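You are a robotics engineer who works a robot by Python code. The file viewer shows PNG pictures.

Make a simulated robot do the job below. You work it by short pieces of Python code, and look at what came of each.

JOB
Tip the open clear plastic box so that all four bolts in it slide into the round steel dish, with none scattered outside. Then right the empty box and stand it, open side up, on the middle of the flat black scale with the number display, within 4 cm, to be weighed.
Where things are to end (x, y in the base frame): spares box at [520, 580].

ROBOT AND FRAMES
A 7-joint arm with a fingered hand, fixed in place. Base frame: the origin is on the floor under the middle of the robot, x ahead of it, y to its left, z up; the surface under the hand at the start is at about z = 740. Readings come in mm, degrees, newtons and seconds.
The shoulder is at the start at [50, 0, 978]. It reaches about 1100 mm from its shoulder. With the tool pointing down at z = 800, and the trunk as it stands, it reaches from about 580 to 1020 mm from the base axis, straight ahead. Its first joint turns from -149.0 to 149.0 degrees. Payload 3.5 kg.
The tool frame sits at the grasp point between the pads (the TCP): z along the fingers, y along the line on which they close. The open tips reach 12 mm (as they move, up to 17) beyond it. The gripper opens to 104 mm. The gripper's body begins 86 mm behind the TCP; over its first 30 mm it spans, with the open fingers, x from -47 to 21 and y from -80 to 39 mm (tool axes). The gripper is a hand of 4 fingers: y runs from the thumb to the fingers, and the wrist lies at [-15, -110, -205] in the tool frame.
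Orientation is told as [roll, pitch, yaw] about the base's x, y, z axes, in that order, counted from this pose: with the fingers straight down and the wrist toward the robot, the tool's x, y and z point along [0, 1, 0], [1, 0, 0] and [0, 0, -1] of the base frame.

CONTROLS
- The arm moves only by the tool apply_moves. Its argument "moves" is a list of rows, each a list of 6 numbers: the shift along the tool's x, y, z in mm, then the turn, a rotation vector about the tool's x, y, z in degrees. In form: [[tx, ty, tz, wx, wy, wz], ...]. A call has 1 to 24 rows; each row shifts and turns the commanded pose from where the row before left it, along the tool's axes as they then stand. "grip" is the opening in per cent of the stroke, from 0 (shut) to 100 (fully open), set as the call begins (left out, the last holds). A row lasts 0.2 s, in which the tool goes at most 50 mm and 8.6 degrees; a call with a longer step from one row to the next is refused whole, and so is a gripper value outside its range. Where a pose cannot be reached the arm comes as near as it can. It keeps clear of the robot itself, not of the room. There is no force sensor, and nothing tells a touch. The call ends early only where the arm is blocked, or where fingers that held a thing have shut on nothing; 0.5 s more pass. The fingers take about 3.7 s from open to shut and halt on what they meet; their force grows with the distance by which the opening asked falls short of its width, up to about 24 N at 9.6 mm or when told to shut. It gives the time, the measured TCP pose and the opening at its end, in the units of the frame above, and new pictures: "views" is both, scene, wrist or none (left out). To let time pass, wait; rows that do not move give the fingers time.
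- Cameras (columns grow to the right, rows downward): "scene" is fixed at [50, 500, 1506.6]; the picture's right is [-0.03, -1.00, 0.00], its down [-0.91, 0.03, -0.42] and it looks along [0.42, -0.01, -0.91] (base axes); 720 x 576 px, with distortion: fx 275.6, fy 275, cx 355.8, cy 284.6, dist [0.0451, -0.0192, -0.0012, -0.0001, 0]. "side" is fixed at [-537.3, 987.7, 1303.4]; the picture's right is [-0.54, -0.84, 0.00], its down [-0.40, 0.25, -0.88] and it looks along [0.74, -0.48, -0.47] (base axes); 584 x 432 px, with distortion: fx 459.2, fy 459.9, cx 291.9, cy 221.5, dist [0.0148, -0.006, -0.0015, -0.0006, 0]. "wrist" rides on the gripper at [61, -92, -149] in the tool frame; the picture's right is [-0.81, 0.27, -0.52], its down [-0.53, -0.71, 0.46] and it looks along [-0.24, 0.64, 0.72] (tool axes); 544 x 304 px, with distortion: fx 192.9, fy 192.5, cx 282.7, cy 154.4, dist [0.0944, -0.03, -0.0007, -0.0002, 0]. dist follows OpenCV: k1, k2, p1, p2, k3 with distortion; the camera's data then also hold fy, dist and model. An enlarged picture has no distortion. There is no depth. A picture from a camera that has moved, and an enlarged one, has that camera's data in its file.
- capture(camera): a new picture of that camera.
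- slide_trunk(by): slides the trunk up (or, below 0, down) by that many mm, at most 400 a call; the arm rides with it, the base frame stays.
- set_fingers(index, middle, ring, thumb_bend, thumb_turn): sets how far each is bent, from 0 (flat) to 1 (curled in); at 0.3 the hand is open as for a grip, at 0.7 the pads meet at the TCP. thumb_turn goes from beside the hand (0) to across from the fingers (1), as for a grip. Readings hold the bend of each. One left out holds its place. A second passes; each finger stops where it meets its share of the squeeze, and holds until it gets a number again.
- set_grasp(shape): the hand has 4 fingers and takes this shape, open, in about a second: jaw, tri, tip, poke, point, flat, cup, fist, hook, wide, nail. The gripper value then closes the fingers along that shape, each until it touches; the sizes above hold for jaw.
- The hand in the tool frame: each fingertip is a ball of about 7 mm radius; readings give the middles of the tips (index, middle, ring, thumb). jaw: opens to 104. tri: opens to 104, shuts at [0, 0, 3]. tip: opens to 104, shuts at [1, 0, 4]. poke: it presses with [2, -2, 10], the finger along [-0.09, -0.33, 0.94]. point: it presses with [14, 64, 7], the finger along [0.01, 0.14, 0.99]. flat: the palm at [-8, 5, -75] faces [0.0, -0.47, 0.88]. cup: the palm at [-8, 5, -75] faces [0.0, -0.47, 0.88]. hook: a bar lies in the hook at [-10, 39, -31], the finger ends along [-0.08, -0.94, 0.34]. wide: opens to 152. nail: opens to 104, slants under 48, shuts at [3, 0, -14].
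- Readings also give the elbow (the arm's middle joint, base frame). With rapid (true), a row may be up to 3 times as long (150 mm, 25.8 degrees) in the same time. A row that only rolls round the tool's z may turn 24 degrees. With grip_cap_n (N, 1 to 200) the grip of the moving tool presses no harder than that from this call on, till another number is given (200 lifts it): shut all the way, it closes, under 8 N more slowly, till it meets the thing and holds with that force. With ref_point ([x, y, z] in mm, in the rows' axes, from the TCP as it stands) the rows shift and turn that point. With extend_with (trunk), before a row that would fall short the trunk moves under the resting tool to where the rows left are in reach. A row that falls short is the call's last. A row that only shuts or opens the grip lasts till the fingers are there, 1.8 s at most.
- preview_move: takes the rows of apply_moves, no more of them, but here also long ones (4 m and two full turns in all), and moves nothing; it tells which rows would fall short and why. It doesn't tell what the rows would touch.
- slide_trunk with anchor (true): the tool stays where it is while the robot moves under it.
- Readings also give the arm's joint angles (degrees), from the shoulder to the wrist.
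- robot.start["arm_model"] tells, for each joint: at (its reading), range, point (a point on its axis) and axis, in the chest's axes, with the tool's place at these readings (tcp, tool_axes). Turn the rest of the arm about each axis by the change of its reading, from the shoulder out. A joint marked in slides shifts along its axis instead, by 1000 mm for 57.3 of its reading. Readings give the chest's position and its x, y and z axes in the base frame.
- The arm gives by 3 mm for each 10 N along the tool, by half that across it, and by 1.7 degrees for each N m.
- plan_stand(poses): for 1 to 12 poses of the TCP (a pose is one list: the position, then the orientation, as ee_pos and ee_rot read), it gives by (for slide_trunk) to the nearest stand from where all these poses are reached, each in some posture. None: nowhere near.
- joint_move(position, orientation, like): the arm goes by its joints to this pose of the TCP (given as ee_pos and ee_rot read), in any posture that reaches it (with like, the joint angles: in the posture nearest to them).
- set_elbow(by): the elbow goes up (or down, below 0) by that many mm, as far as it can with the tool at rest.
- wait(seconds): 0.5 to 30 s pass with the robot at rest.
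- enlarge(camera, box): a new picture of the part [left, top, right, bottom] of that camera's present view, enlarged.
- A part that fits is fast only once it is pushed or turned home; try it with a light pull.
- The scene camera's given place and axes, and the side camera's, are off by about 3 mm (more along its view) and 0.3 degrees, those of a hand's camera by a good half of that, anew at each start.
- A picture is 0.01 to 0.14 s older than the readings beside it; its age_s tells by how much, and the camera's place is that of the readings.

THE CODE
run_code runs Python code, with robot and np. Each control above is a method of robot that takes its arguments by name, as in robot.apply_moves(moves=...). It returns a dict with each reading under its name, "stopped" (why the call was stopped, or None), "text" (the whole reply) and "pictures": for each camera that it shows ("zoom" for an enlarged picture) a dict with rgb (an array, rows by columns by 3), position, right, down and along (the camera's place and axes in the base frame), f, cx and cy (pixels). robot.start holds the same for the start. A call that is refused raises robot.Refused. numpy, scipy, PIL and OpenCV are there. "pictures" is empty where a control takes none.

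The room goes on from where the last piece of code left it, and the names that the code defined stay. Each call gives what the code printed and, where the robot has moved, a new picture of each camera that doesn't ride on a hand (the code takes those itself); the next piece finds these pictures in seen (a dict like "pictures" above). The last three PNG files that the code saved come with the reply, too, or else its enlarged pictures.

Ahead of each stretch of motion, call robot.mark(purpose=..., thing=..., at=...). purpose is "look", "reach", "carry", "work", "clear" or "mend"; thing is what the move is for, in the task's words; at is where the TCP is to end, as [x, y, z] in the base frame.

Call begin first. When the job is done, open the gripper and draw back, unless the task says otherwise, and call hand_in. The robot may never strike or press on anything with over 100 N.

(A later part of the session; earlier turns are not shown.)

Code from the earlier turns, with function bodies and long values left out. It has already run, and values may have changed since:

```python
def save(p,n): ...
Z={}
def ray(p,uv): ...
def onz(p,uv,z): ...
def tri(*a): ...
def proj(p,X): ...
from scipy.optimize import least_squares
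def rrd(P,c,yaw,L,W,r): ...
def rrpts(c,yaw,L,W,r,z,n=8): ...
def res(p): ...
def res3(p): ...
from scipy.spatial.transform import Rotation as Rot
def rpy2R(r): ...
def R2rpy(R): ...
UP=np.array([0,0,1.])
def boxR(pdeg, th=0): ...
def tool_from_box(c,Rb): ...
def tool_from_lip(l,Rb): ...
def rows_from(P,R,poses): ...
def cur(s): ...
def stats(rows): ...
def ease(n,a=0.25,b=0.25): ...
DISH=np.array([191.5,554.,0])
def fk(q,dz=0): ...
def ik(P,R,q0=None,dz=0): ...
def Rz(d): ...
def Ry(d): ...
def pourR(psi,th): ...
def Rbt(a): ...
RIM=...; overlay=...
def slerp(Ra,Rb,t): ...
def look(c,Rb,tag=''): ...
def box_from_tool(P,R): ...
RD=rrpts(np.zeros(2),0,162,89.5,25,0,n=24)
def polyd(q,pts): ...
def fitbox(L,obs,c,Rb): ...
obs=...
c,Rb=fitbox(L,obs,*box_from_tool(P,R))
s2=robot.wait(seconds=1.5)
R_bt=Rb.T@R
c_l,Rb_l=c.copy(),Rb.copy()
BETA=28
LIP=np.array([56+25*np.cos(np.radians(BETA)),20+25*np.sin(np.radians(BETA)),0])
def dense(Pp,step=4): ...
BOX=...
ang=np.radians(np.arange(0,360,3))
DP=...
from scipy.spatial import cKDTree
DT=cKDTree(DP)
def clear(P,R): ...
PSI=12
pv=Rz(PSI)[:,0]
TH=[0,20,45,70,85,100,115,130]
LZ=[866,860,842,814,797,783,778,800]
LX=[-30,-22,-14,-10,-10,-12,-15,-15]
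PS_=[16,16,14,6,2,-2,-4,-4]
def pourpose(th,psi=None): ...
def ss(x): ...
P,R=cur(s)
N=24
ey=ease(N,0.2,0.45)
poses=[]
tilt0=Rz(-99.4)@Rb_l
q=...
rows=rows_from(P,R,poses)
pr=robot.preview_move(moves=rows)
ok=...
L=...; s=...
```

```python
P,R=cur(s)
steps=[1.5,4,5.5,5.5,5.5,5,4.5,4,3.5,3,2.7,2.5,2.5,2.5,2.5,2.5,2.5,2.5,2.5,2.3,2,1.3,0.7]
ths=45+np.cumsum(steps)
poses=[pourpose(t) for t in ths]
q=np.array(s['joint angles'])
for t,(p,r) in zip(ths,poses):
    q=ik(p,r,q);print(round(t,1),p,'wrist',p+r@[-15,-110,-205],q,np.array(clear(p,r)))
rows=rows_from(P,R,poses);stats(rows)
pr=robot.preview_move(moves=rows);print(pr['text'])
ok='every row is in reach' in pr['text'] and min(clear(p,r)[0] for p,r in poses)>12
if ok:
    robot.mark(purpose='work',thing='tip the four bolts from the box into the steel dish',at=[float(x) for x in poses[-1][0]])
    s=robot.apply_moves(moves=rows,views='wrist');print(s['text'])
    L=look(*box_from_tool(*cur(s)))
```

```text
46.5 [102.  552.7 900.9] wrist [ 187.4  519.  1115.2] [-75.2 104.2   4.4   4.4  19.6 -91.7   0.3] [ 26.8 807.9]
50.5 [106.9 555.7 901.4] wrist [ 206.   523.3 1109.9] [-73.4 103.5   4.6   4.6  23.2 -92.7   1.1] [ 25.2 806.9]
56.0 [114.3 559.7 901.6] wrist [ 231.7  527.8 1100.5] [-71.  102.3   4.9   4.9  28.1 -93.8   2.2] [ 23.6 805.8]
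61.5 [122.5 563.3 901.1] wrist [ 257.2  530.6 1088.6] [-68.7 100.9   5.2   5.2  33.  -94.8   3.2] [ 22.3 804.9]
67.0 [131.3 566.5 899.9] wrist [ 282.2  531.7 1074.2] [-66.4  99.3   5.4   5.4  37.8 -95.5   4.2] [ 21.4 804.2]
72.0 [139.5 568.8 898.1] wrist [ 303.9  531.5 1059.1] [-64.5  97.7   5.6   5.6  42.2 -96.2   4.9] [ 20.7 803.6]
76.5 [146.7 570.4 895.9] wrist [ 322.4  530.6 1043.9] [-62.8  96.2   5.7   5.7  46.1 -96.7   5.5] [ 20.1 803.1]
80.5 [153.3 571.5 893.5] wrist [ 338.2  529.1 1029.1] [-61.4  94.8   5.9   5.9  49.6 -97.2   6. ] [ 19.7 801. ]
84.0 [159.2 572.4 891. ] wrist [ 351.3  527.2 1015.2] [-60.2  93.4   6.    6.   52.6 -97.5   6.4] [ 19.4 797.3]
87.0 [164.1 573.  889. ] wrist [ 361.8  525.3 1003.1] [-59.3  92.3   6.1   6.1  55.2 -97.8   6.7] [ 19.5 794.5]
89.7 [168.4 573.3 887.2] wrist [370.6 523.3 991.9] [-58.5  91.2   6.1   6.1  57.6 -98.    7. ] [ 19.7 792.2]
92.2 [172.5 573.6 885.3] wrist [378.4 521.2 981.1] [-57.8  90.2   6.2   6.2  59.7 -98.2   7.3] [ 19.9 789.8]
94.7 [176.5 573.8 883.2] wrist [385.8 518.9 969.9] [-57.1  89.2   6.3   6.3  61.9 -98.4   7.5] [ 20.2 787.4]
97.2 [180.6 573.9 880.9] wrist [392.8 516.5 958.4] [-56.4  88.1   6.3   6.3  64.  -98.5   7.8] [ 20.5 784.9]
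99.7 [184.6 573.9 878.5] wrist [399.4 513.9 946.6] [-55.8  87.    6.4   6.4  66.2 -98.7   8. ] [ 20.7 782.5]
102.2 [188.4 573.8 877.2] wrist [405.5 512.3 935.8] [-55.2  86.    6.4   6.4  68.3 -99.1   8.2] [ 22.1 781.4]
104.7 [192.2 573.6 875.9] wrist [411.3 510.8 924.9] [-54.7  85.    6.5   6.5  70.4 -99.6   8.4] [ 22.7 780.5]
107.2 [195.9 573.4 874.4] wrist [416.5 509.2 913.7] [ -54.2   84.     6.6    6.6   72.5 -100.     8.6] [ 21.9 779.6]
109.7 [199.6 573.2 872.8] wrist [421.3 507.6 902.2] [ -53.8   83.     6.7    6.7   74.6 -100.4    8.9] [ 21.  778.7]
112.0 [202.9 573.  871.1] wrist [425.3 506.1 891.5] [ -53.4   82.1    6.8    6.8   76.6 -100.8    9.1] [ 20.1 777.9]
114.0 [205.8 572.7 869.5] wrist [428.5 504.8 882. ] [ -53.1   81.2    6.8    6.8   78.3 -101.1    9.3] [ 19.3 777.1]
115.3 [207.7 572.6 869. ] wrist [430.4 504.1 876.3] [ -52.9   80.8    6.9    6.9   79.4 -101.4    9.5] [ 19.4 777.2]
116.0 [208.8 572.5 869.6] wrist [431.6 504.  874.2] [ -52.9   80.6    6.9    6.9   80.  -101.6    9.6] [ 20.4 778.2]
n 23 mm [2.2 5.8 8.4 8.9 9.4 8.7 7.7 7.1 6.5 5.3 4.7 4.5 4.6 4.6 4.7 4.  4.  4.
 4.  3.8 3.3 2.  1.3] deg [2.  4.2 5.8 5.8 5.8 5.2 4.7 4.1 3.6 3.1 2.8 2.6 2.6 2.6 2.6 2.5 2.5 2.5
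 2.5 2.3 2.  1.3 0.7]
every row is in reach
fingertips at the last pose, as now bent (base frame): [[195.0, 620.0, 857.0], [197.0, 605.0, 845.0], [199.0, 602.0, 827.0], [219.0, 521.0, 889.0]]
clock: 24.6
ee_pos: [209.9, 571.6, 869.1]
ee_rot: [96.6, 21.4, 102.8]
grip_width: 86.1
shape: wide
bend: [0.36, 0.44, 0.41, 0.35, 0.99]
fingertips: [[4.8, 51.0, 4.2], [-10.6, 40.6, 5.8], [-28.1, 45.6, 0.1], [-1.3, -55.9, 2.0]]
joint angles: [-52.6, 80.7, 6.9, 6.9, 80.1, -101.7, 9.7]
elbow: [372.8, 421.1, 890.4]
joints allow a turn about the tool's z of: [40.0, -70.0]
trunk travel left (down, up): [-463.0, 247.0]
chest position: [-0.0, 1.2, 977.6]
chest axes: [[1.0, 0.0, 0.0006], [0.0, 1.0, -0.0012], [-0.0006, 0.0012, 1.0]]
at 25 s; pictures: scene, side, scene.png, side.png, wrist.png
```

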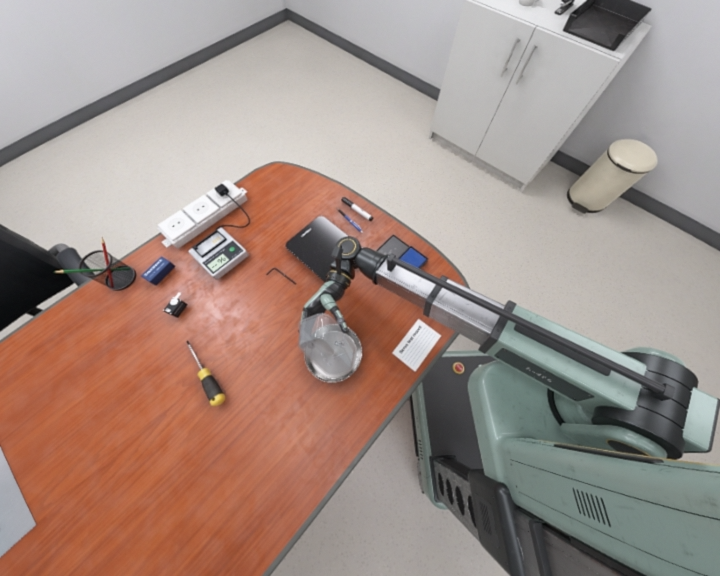

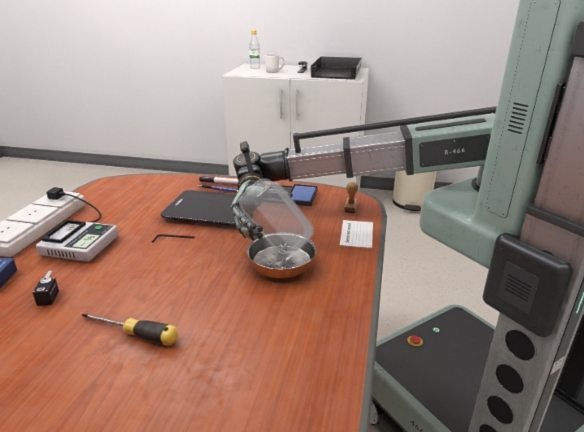

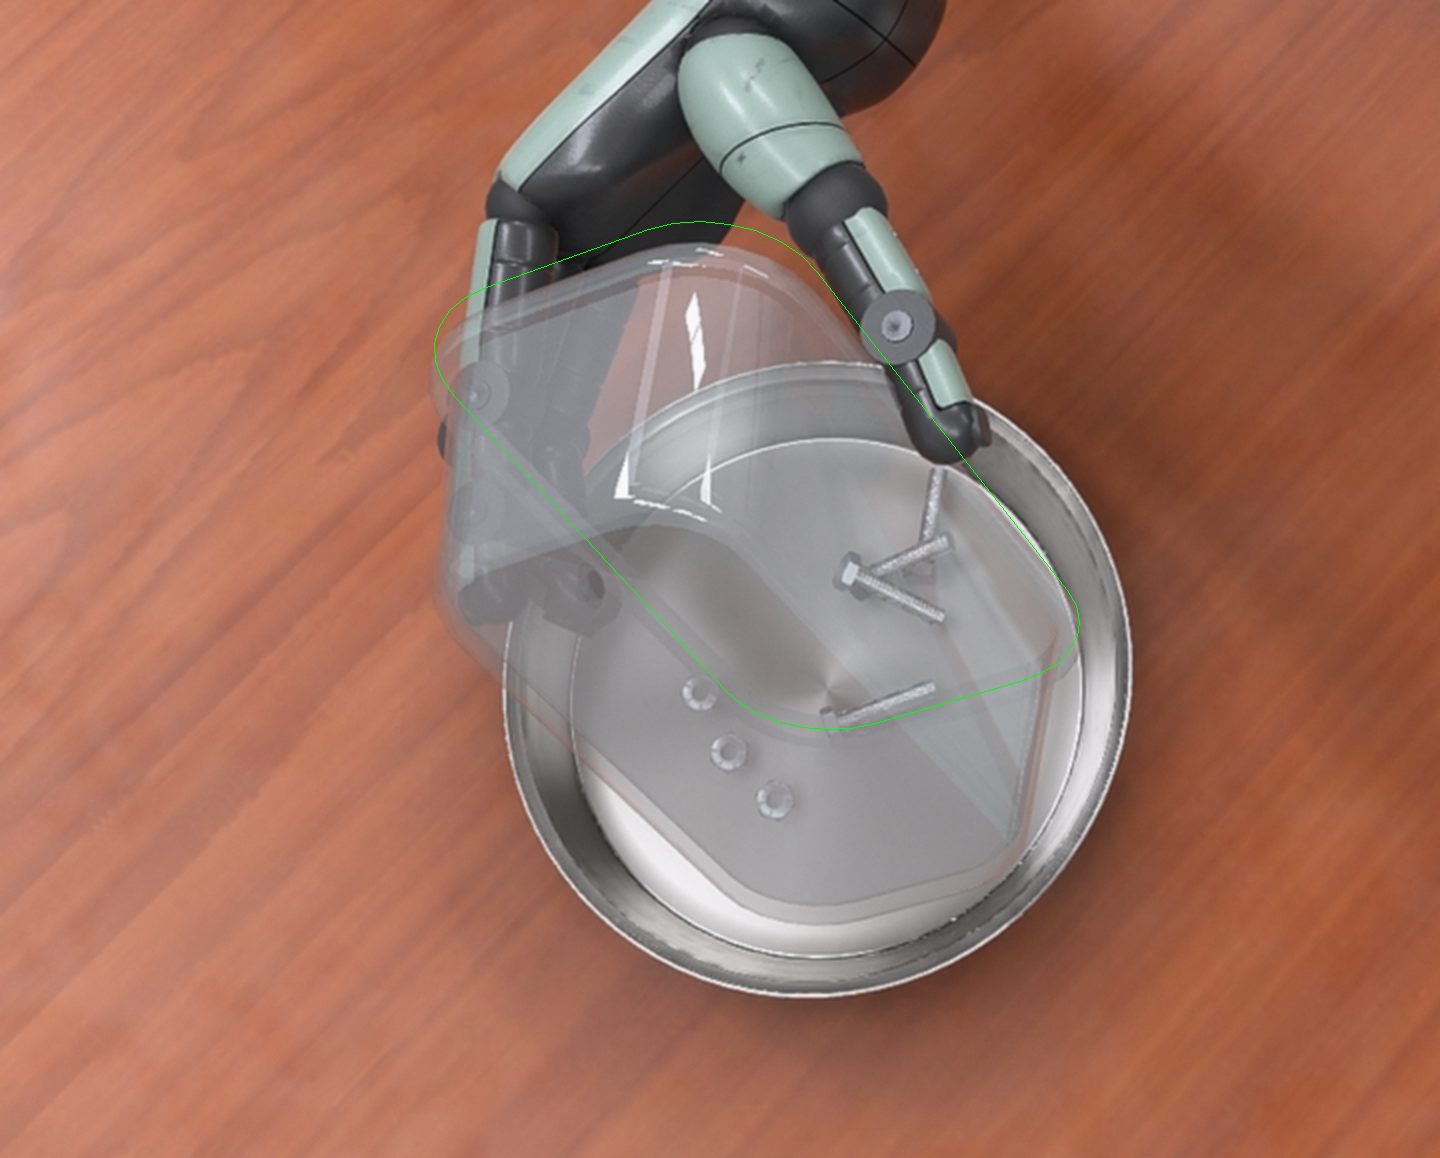

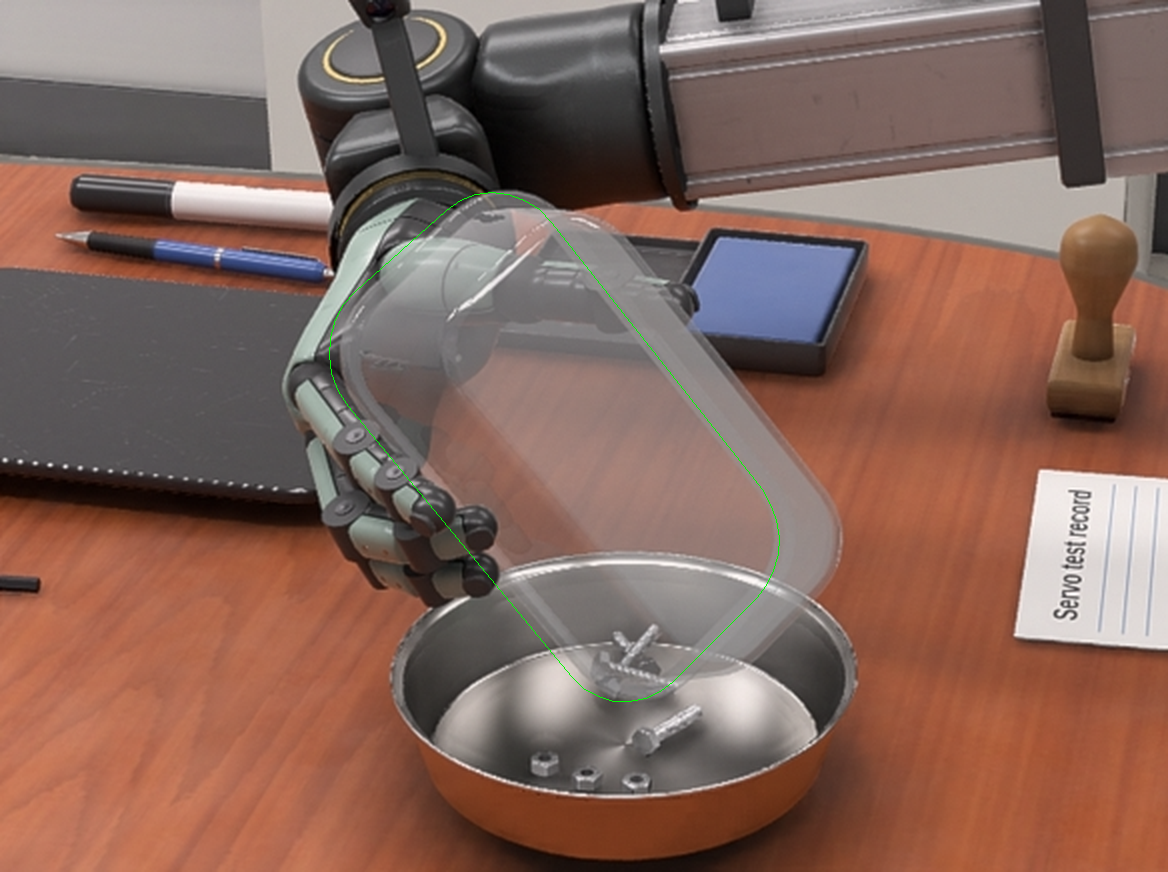

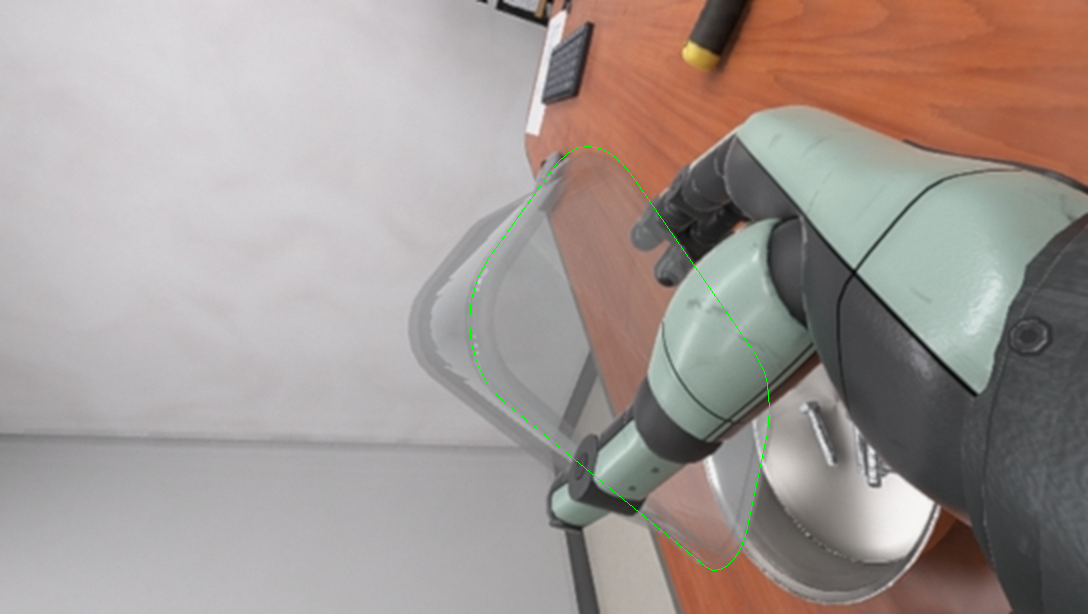

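```python
P,R=cur(s);c0,Rb0=box_from_tool(P,R)
CS=np.array([520,580,762+57.]);RbS=Rz(-44.5)
N=22;er=ease(N,0.2,0.35);poses=[]
ce=CS+UP*22
for i in range(N):
    t=(i+1)/N;b=ease(N,0.25,0.35)[i]
    k1=c0+np.array([0,0,110.]);k2=ce+np.array([-40,0,80.])
    cc=(1-b)**3*c0+3*b*(1-b)**2*k1+3*b*b*(1-b)*k2+b**3*ce
    poses.append(tool_from_box(cc,slerp(Rb0,RbS,er[i])))
q=np.array(s['joint angles'])
for p,r in poses:
    q=ik(p,r,q);print(p,'wrist',p+r@[-15,-110,-205],q,np.array(clear(p,r)))
rows=rows_from(P,R,poses);stats(rows)
pr=robot.preview_move(moves=rows);print(pr['text'])
ok='every row is in reach' in pr['text'] and min(clear(p,r)[0] for p,r in poses)>12 and np.linalg.norm(np.array(rows)[:,3:],axis=1).max()<8.6
if ok:
    robot.mark(purpose='carry',thing='empty clear plastic box, onto the black scale',at=[float(x) for x in tool_from_box(CS,RbS)[0]])
    s=robot.apply_moves(moves=rows,views='wrist');print(s['text'])
    L=look(*box_from_tool(*cur(s)))
```

```text
[209.7 571.6 870.9] wrist [432.3 502.6 878.6] [ -52.7   81.     6.9    6.9   79.3 -101.5    9.7] [ 21.5 779.2]
[209.6 571.8 876.2] wrist [431.4 502.2 893.9] [ -52.8   82.3    6.8    6.8   77.2 -101.    10.1] [ 25.4 783.4]
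[210.3 572.1 884.3] wrist [430.  501.8 918.6] [ -52.9   84.5    6.7    6.7   73.7 -100.3   10.6] [ 32.3 790.2]
[213.6 572.8 894.3] wrist [428.2 501.8 951.4] [-53.   87.5   6.6   6.6  68.7 -99.6  11.2] [ 41.2 799.1]
[221.2 573.8 904.8] wrist [426.3 502.7 989.8] [-53.2  91.    6.5   6.5  62.3 -99.   11.8] [ 47.7 809.6]
[235.4 575.2 914.7] wrist [ 427.6  504.7 1026.1] [-53.2  94.3   6.6   6.6  55.8 -98.9  11.9] [ 41.  820.9]
[253.8 577.  921.2] wrist [ 430.   507.6 1057.2] [-53.2  97.    6.8   6.8  49.2 -98.7  11.4] [ 46.1 829.6]
[275.8 578.9 924.5] wrist [ 432.9  511.5 1083. ] [-53.2  99.2   7.1   7.1  42.5 -98.3  10.4] [ 50.  832.1]
[300.4 580.9 924.9] wrist [ 435.9  516.1 1103.1] [-53.2 100.9   7.3   7.3  35.8 -97.5   8.9] [ 50.9 830.6]
[326.9 583.  922.5] wrist [ 438.5  521.4 1117.7] [-53.3 102.    7.6   7.6  29.1 -96.1   7.1] [ 72.9 827.9]
[354.5 585.1 917.6] wrist [ 440.4  527.2 1126.5] [-53.5 102.7   7.8   7.8  22.4 -94.1   5.3] [100.8 824.2]
[382.5 587.1 910.5] wrist [ 441.   533.4 1129.7] [-53.8 102.8   8.    8.   15.8 -91.4   3.6] [120.2 819.7]
[409.9 588.9 901.2] wrist [ 440.2  539.9 1127.2] [-54.2 102.5   8.1   8.1   9.2 -88.2   2.3] [132.3 814.5]
[436.1 590.5 890.2] wrist [ 437.5  546.6 1119.1] [-54.7 101.8   8.1   8.1   2.6 -84.4   1.5] [138.1 808.9]
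[459.5 591.9 877.9] wrist [ 432.7  553.1 1106.2] [-55.3 100.7   8.1   8.1  -3.9 -80.4   1.4] [145.2 803.1]
[477.6 592.8 866.1] wrist [ 426.6  558.6 1091. ] [-56.   99.4   8.1   8.1  -9.7 -76.6   2. ] [155.1 797.9]
[490.9 593.3 855.4] wrist [ 419.9  563.1 1075.4] [-56.7  98.1   8.    8.  -14.9 -73.4   3. ] [165.1 793.4]
[500.3 593.6 846.3] wrist [ 413.2  566.6 1060.9] [-57.4  96.9   8.    8.  -19.3 -70.8   4.3] [174.  789.7]
[506.4 593.7 839. ] wrist [ 407.2  569.3 1048.5] [-57.9  95.9   7.9   7.9 -22.9 -68.9   5.6] [181.  786.7]
[510.2 593.7 833.6] wrist [ 402.5  571.1 1039.2] [-58.3  95.1   7.8   7.8 -25.5 -67.5   6.7] [185.8 784.7]
[512.2 593.6 830.4] wrist [ 399.5  572.2 1033.4] [-58.6  94.6   7.8   7.8 -27.2 -66.7   7.4] [186.7 783.4]
[512.8 593.6 829.3] wrist [ 398.4  572.5 1031.4] [-58.7  94.5   7.8   7.8 -27.7 -66.5   7.7] [186.7 783. ]
n 22 mm [ 1.8  5.3  8.2 10.5 13.  17.3 19.6 22.3 24.7 26.7 28.1 28.9 29.  28.4
 26.5 21.6 17.1 13.1  9.6  6.5  3.8  1.3] deg [0.8 2.5 4.1 5.8 7.3 7.3 7.3 7.3 7.3 7.3 7.3 7.3 7.3 7.3 7.1 6.2 5.2 4.3
 3.3 2.4 1.4 0.5]
every row is in reach
fingertips at the last pose, as now bent (base frame): [[545.0, 632.0, 818.0], [549.0, 616.0, 825.0], [563.0, 610.0, 835.0], [476.0, 552.0, 832.0]]
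clock: 29.4
ee_pos: [512.7, 595.0, 829.3]
ee_rot: [-23.5, 4.9, 47.1]
grip_width: 85.8
shape: wide
bend: [0.36, 0.44, 0.41, 0.35, 0.98]
fingertips: [[7.0, 49.9, 4.8], [-10.6, 40.6, 5.8], [-28.1, 45.6, 0.1], [-1.3, -55.9, 2.0]]
joint angles: [-58.5, 94.8, 7.8, 7.8, -27.1, -66.6, 7.2]
elbow: [350.1, 490.9, 1025.4]
joints allow a turn about the tool's z of: [100.0, -70.0]
trunk travel left (down, up): [-463.0, 247.0]
chest position: [0.1, 1.3, 977.6]
chest axes: [[1.0, 0.0, 0.0006], [0.0, 1.0, -0.0013], [-0.0006, 0.0013, 1.0]]
at 29 s; pictures: scene, side, scene.png, side.png, wrist.png
```

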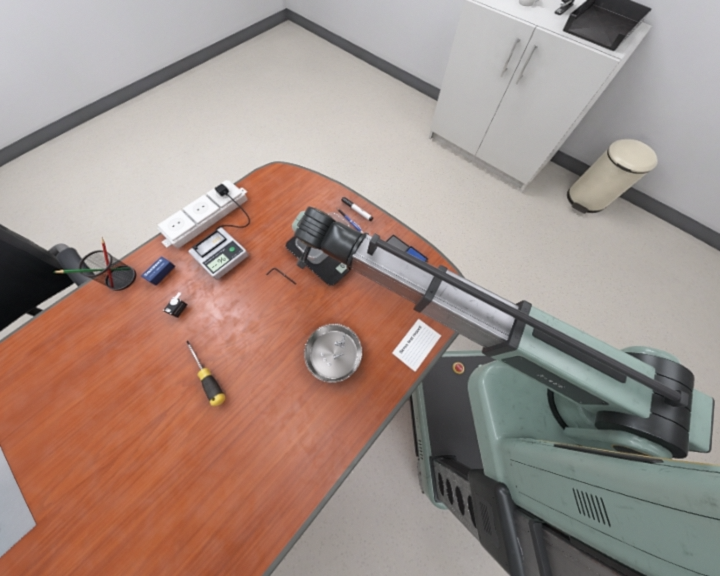

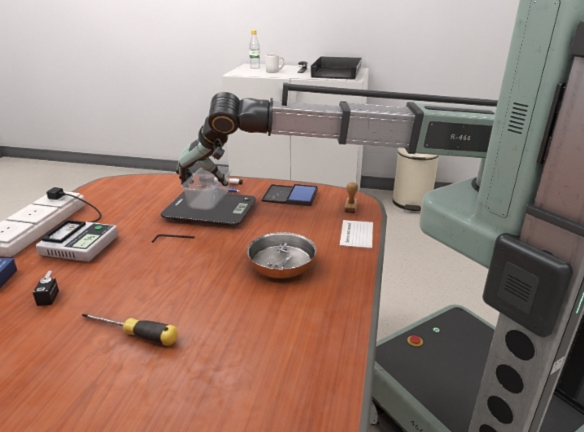

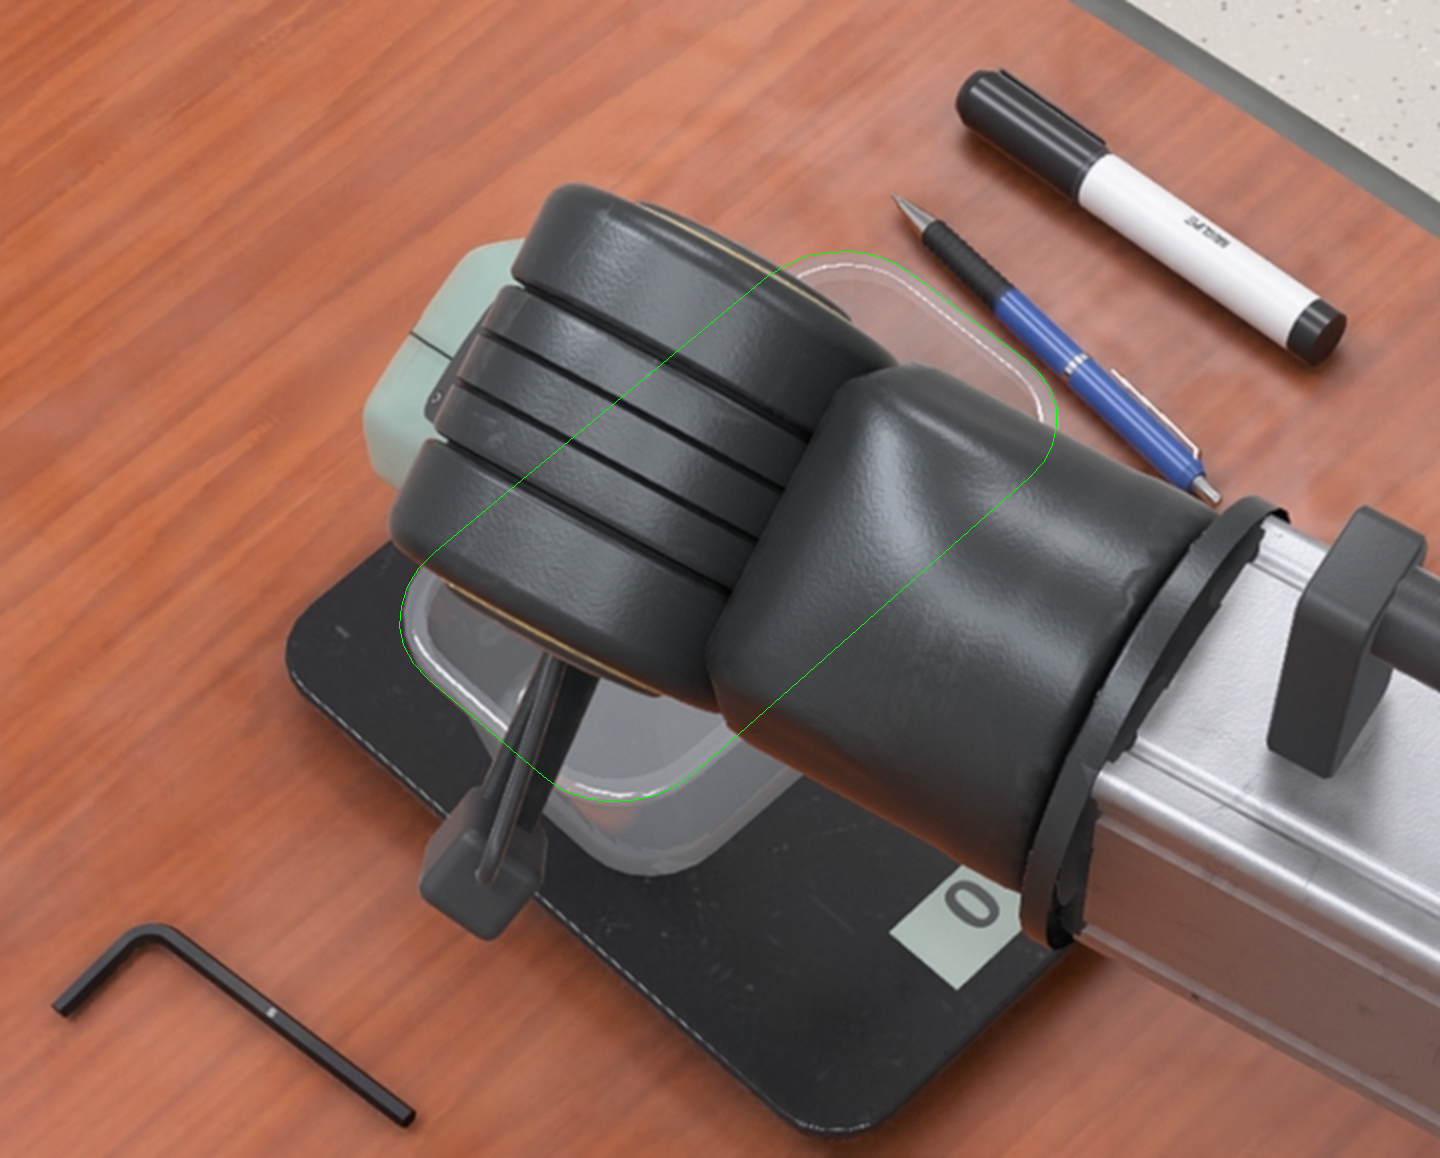

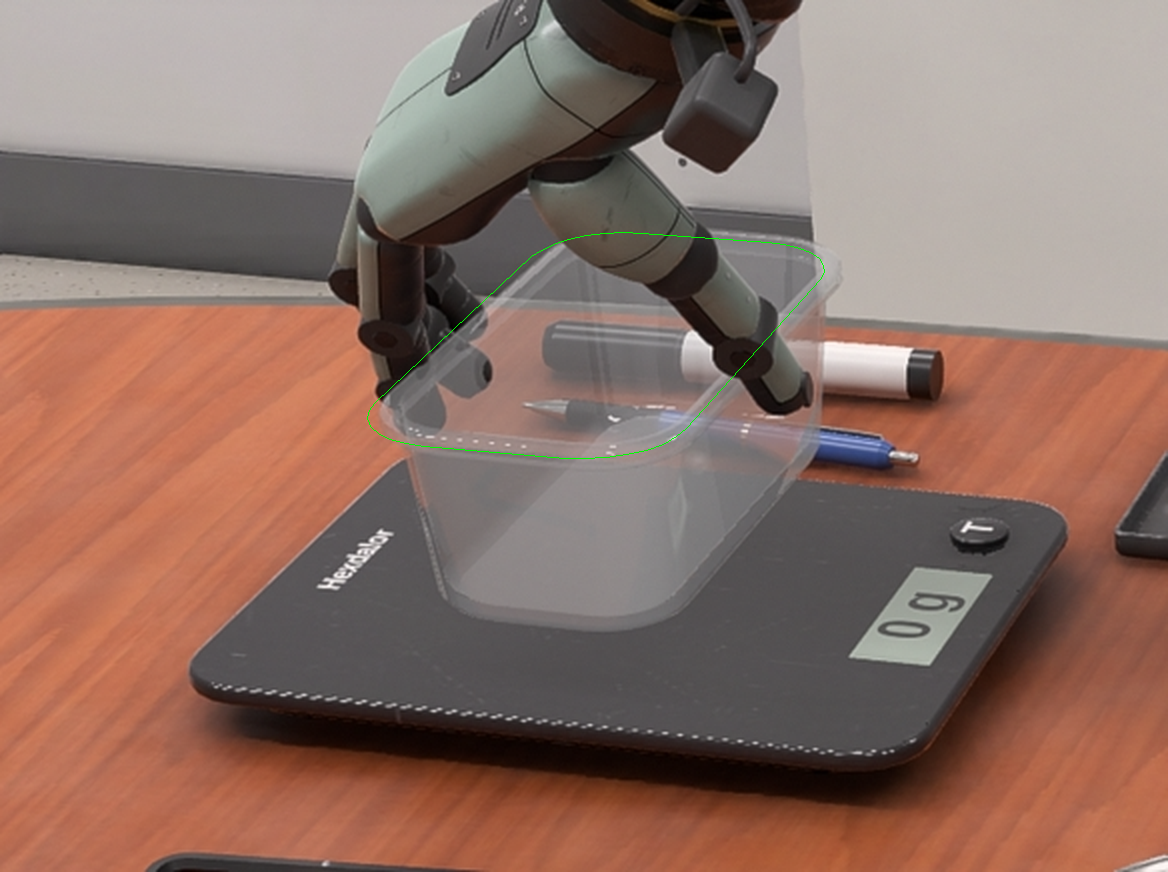

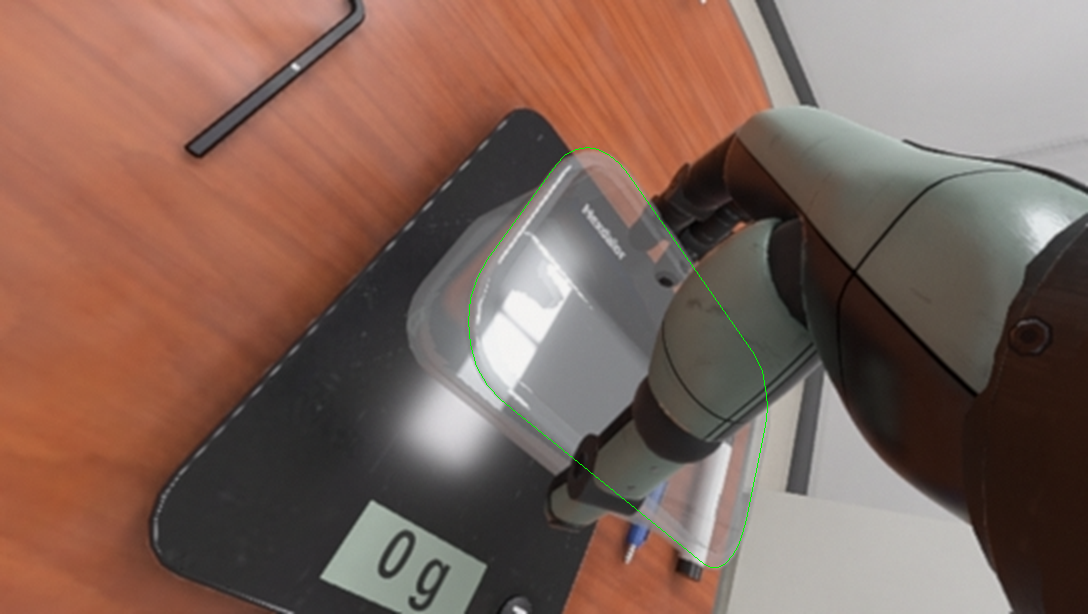

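```python
h=lambda a:((a[0])/2-.5,(a[1])/2-.5)
for n,a,b,w in [('d1',(514,327),(436,196),(487,567)),('d3',(464,437),(444,247),(320,577)),('d4',(428,407),(401,243),(372,500))]:
    print(n,*tri((Z['ss'],a),(Z['ds'],b),(L['wrist'],h(w))),*tri((Z['ss'],a),(L['wrist'],h(w))))
P,R=cur(s);Pt,Rt=tool_from_box(CS,RbS)
poses=[(P+(Pt-P)*a,slerp(R,Rt,a)) for a in ease(5,0.25,0.6)]
s=robot.apply_moves(moves=rows_from(P,R,poses),views='wrist');print(s['text'],Pt)
L=look(*box_from_tool(*cur(s)))
```

```text
d1 [490.6 505.  760.5] [2.0, 4.6, 2.7] [491.8 507.  760.1] [0.6, 0.6]
d3 [431.6 530.1 760.2] [1.7, 4.7, 3.1] [433.7 531.9 757.3] [0.3, 0.3]
d4 [448.2 547.3 760.6] [1.5, 4.5, 3.2] [450.9 548.9 756.8] [0.6, 0.6]
clock: 30.8
ee_pos: [513.4, 593.4, 807.5]
ee_rot: [-24.0, 4.5, 46.5]
grip_width: 85.7
shape: wide
bend: [0.36, 0.44, 0.41, 0.35, 0.99]
fingertips: [[7.0, 49.9, 4.8], [-10.6, 40.6, 5.8], [-28.1, 45.6, 0.1], [-1.3, -55.9, 2.0]]
joint angles: [-58.7, 92.8, 7.7, 7.7, -28.4, -64.9, 8.8]
elbow: [345.7, 485.5, 1006.2]
joints allow a turn about the tool's z of: [100.0, -80.0]
trunk travel left (down, up): [-463.0, 247.0]
chest position: [-0.0, 1.2, 977.6]
chest axes: [[1.0, 0.0, 0.0006], [0.0, 1.0, -0.0012], [-0.0006, 0.0012, 1.0]] [512.8 593.6 807.3]
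at 31 s; pictures: scene, side, scene.png, side.png, wrist.png
```

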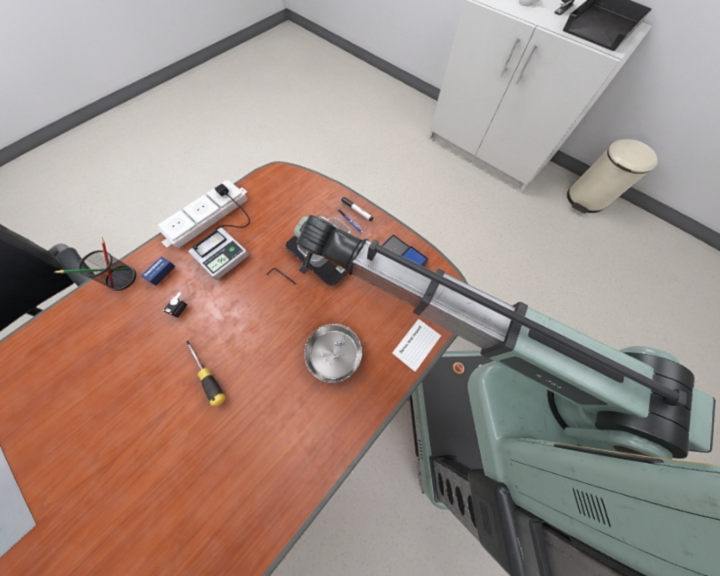

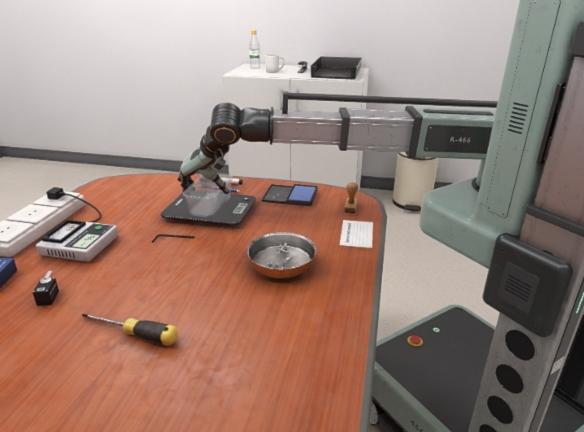

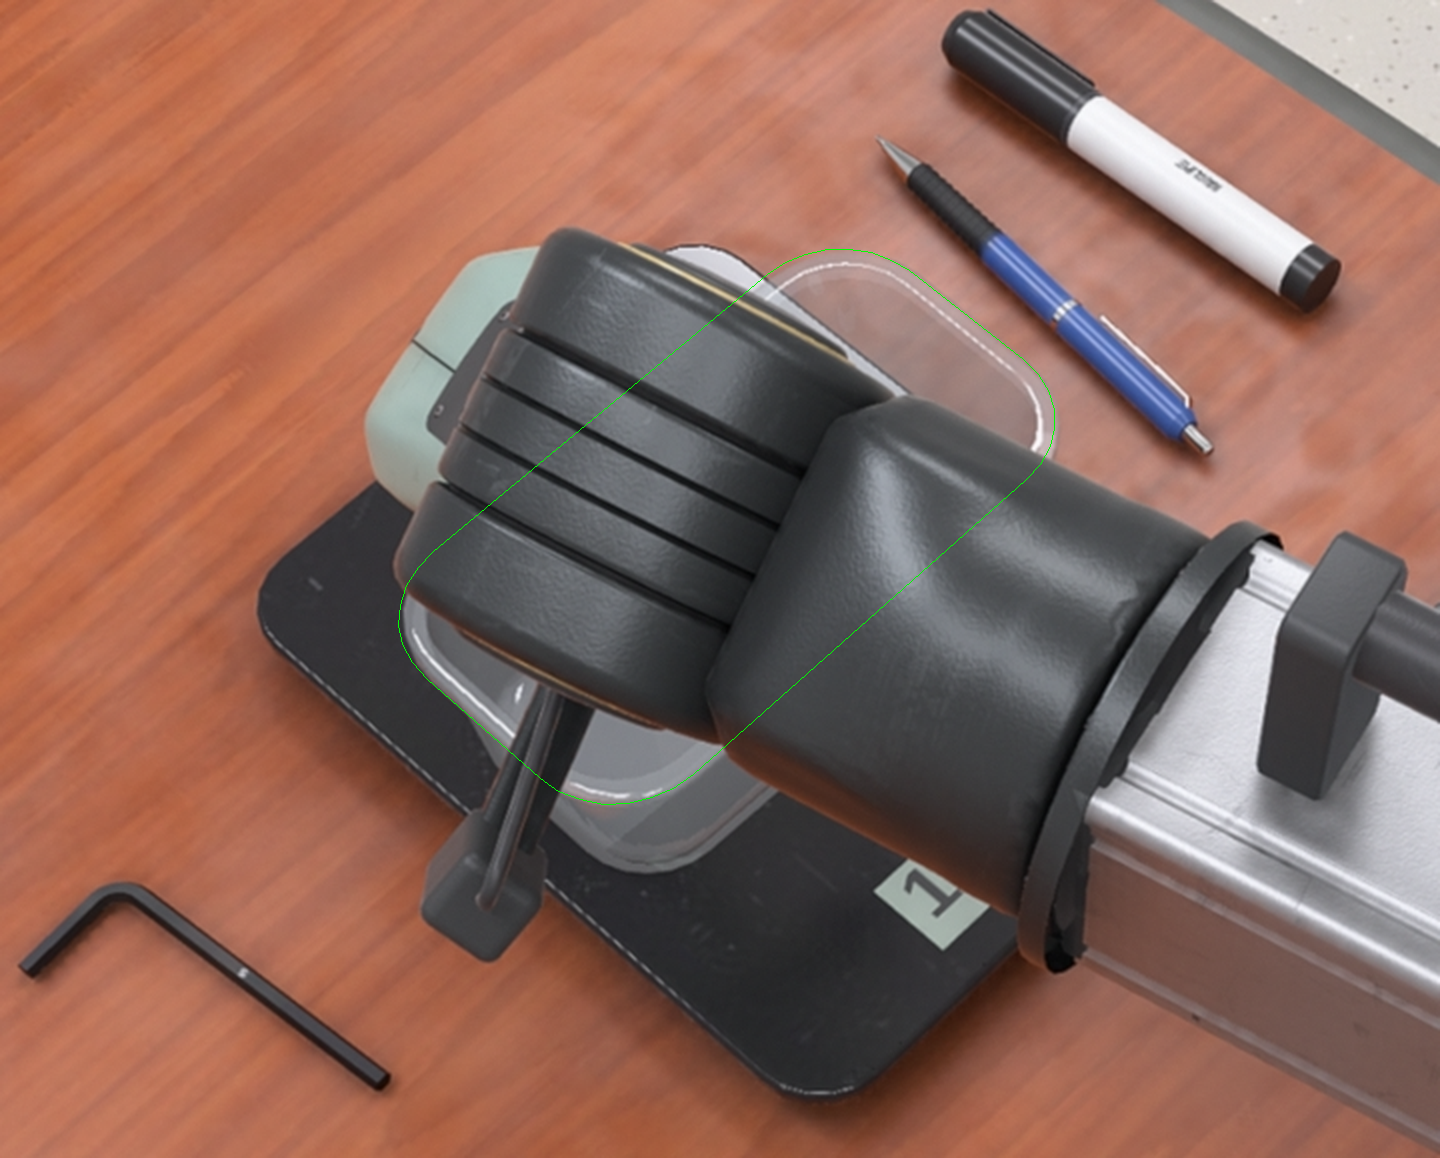

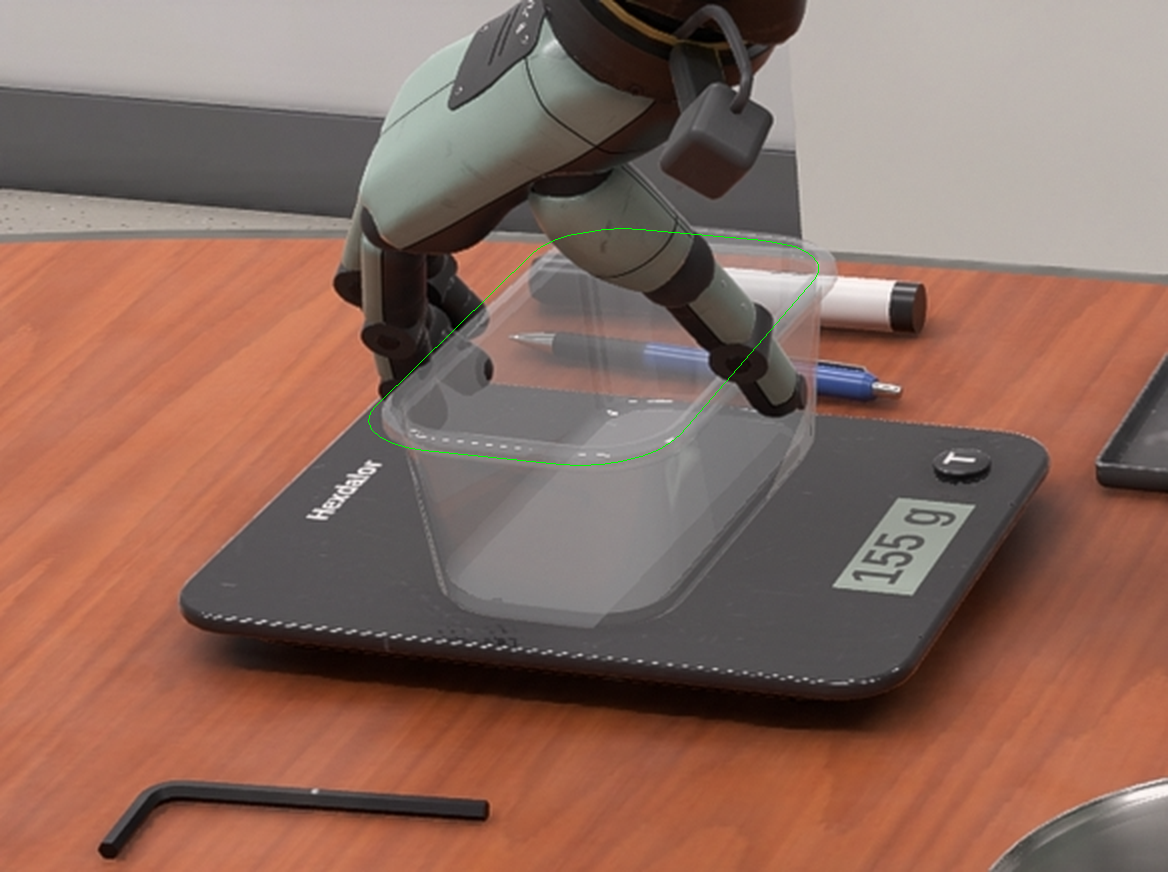

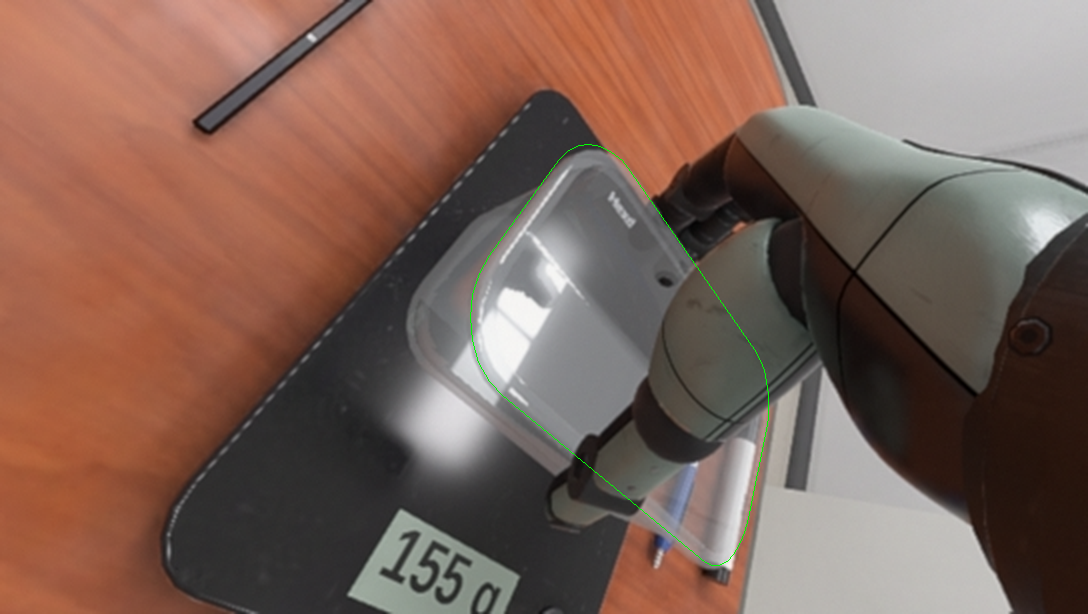

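```python
P,R=cur(s);cf,Rf=box_from_tool(P,R)
d=RbS@np.array([-0.25,0,0.97]);Pe=P+d*150
robot.mark(purpose='clear',thing='empty clear plastic box on the scale',at=[float(x) for x in Pe])
s=robot.apply_moves(moves=[[0]*6],grip=88);print(s['text'])
if s['grip_width']>120:
    poses=[(P+(Pe-P)*a,R) for a in ease(8,0.4,0.3)]
    s=robot.apply_moves(moves=rows_from(P,R,poses),views='wrist');print(s['text'])
a=robot.enlarge(camera='scene',box=[283,313,383,393])['pictures']['zoom'];save(a,'f1.png')
b=robot.enlarge(camera='side',box=[150,155,270,240])['pictures']['zoom'];save(b,'f2.png')
w=robot.enlarge(camera='wrist',box=[90,60,400,304])['pictures']['zoom'];overlay(w,'f3.png',[RIM@RbS.T+CS])
```

```text
clock: 32.8
ee_pos: [513.4, 593.4, 807.0]
ee_rot: [-24.0, 4.5, 46.5]
grip_width: 133.7
shape: wide
bend: [0.21, 0.22, 0.2, 0.0, 1.0]
fingertips: [[6.7, 74.4, -6.5], [-10.9, 75.0, -6.3], [-27.4, 73.3, -8.8], [-0.1, -75.7, -6.7]]
joint angles: [-58.7, 92.8, 7.7, 7.7, -28.4, -64.8, 8.9]
elbow: [345.4, 483.6, 1004.1]
joints allow a turn about the tool's z of: [100.0, -80.0]
trunk travel left (down, up): [-463.0, 247.0]
chest position: [-0.0, 1.3, 977.6]
chest axes: [[1.0, 0.0, 0.0006], [0.0, 1.0, -0.0013], [-0.0006, 0.0013, 1.0]]
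clock: 34.8
ee_pos: [486.4, 618.2, 954.4]
ee_rot: [-24.0, 4.5, 46.5]
grip_width: 133.6
shape: wide
bend: [0.21, 0.22, 0.2, 0.0, 1.0]
fingertips: [[6.5, 74.4, -6.2], [-10.9, 75.0, -6.3], [-27.4, 73.3, -8.8], [-0.1, -75.7, -6.7]]
joint angles: [-61.7, 104.8, 8.6, 8.6, -27.8, -76.8, 5.7]
elbow: [329.0, 510.8, 1132.0]
joints allow a turn about the tool's z of: [90.0, -70.0]
trunk travel left (down, up): [-463.0, 247.0]
chest position: [-0.0, 1.3, 977.6]
chest axes: [[1.0, 0.0, 0.0006], [0.0, 1.0, -0.0013], [-0.0006, 0.0013, 1.0]]
at 35 s; pictures: scene, side, f1.png, f2.png, f3.png
```

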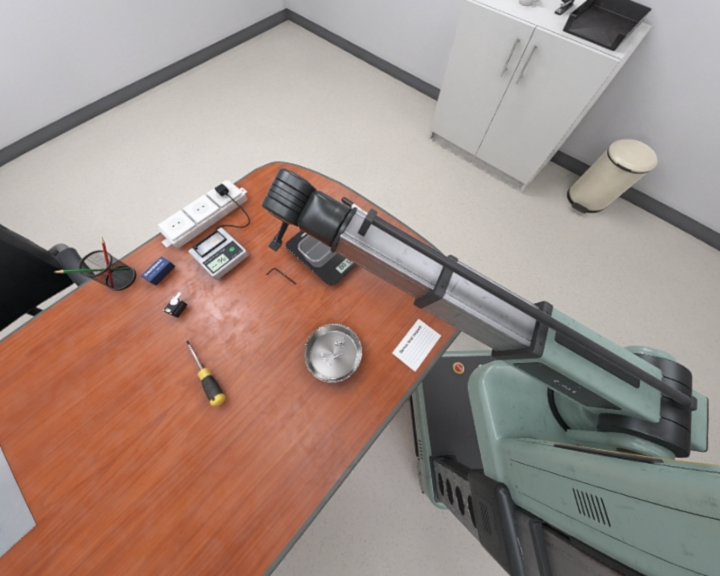

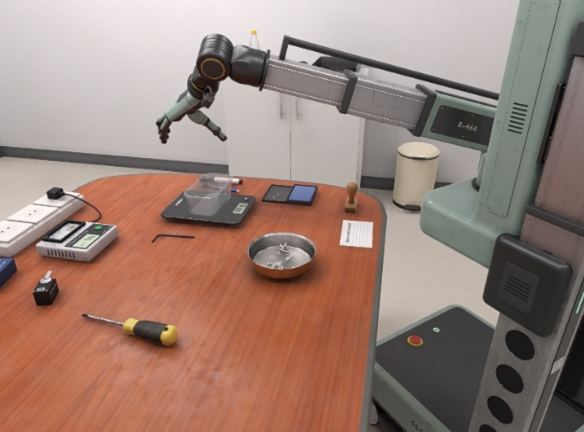

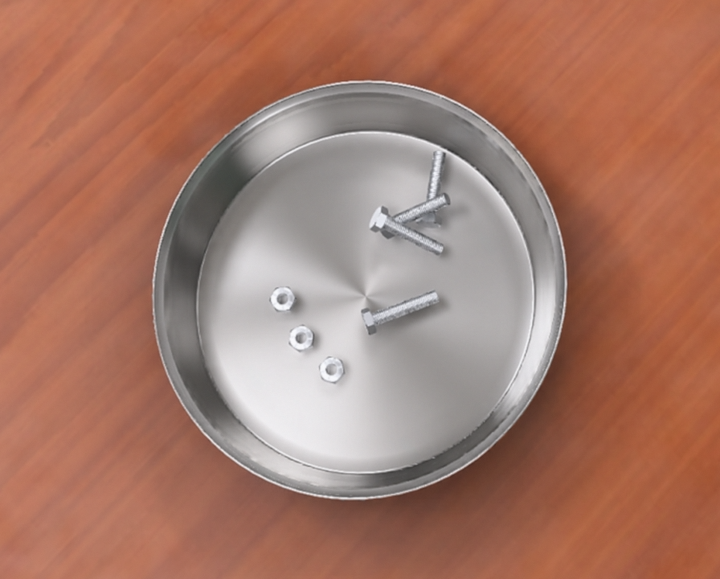

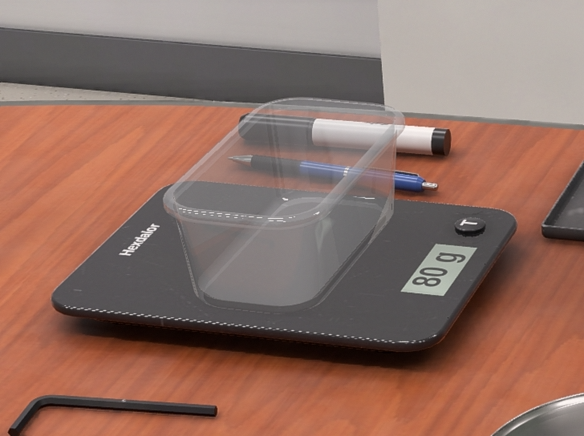

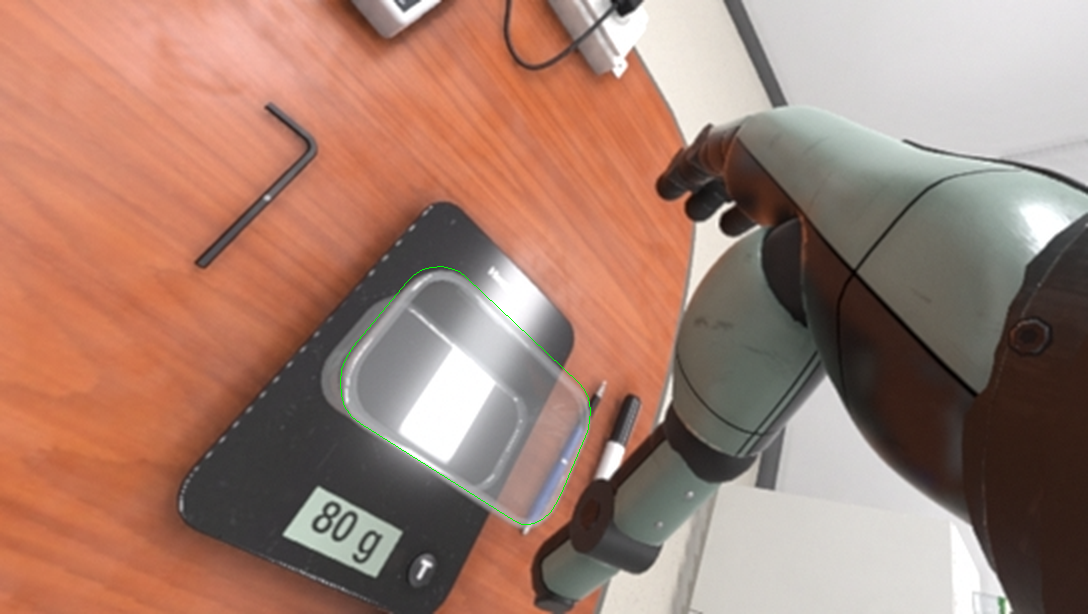

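Request:
hand_in()

```text
Handed in.
```

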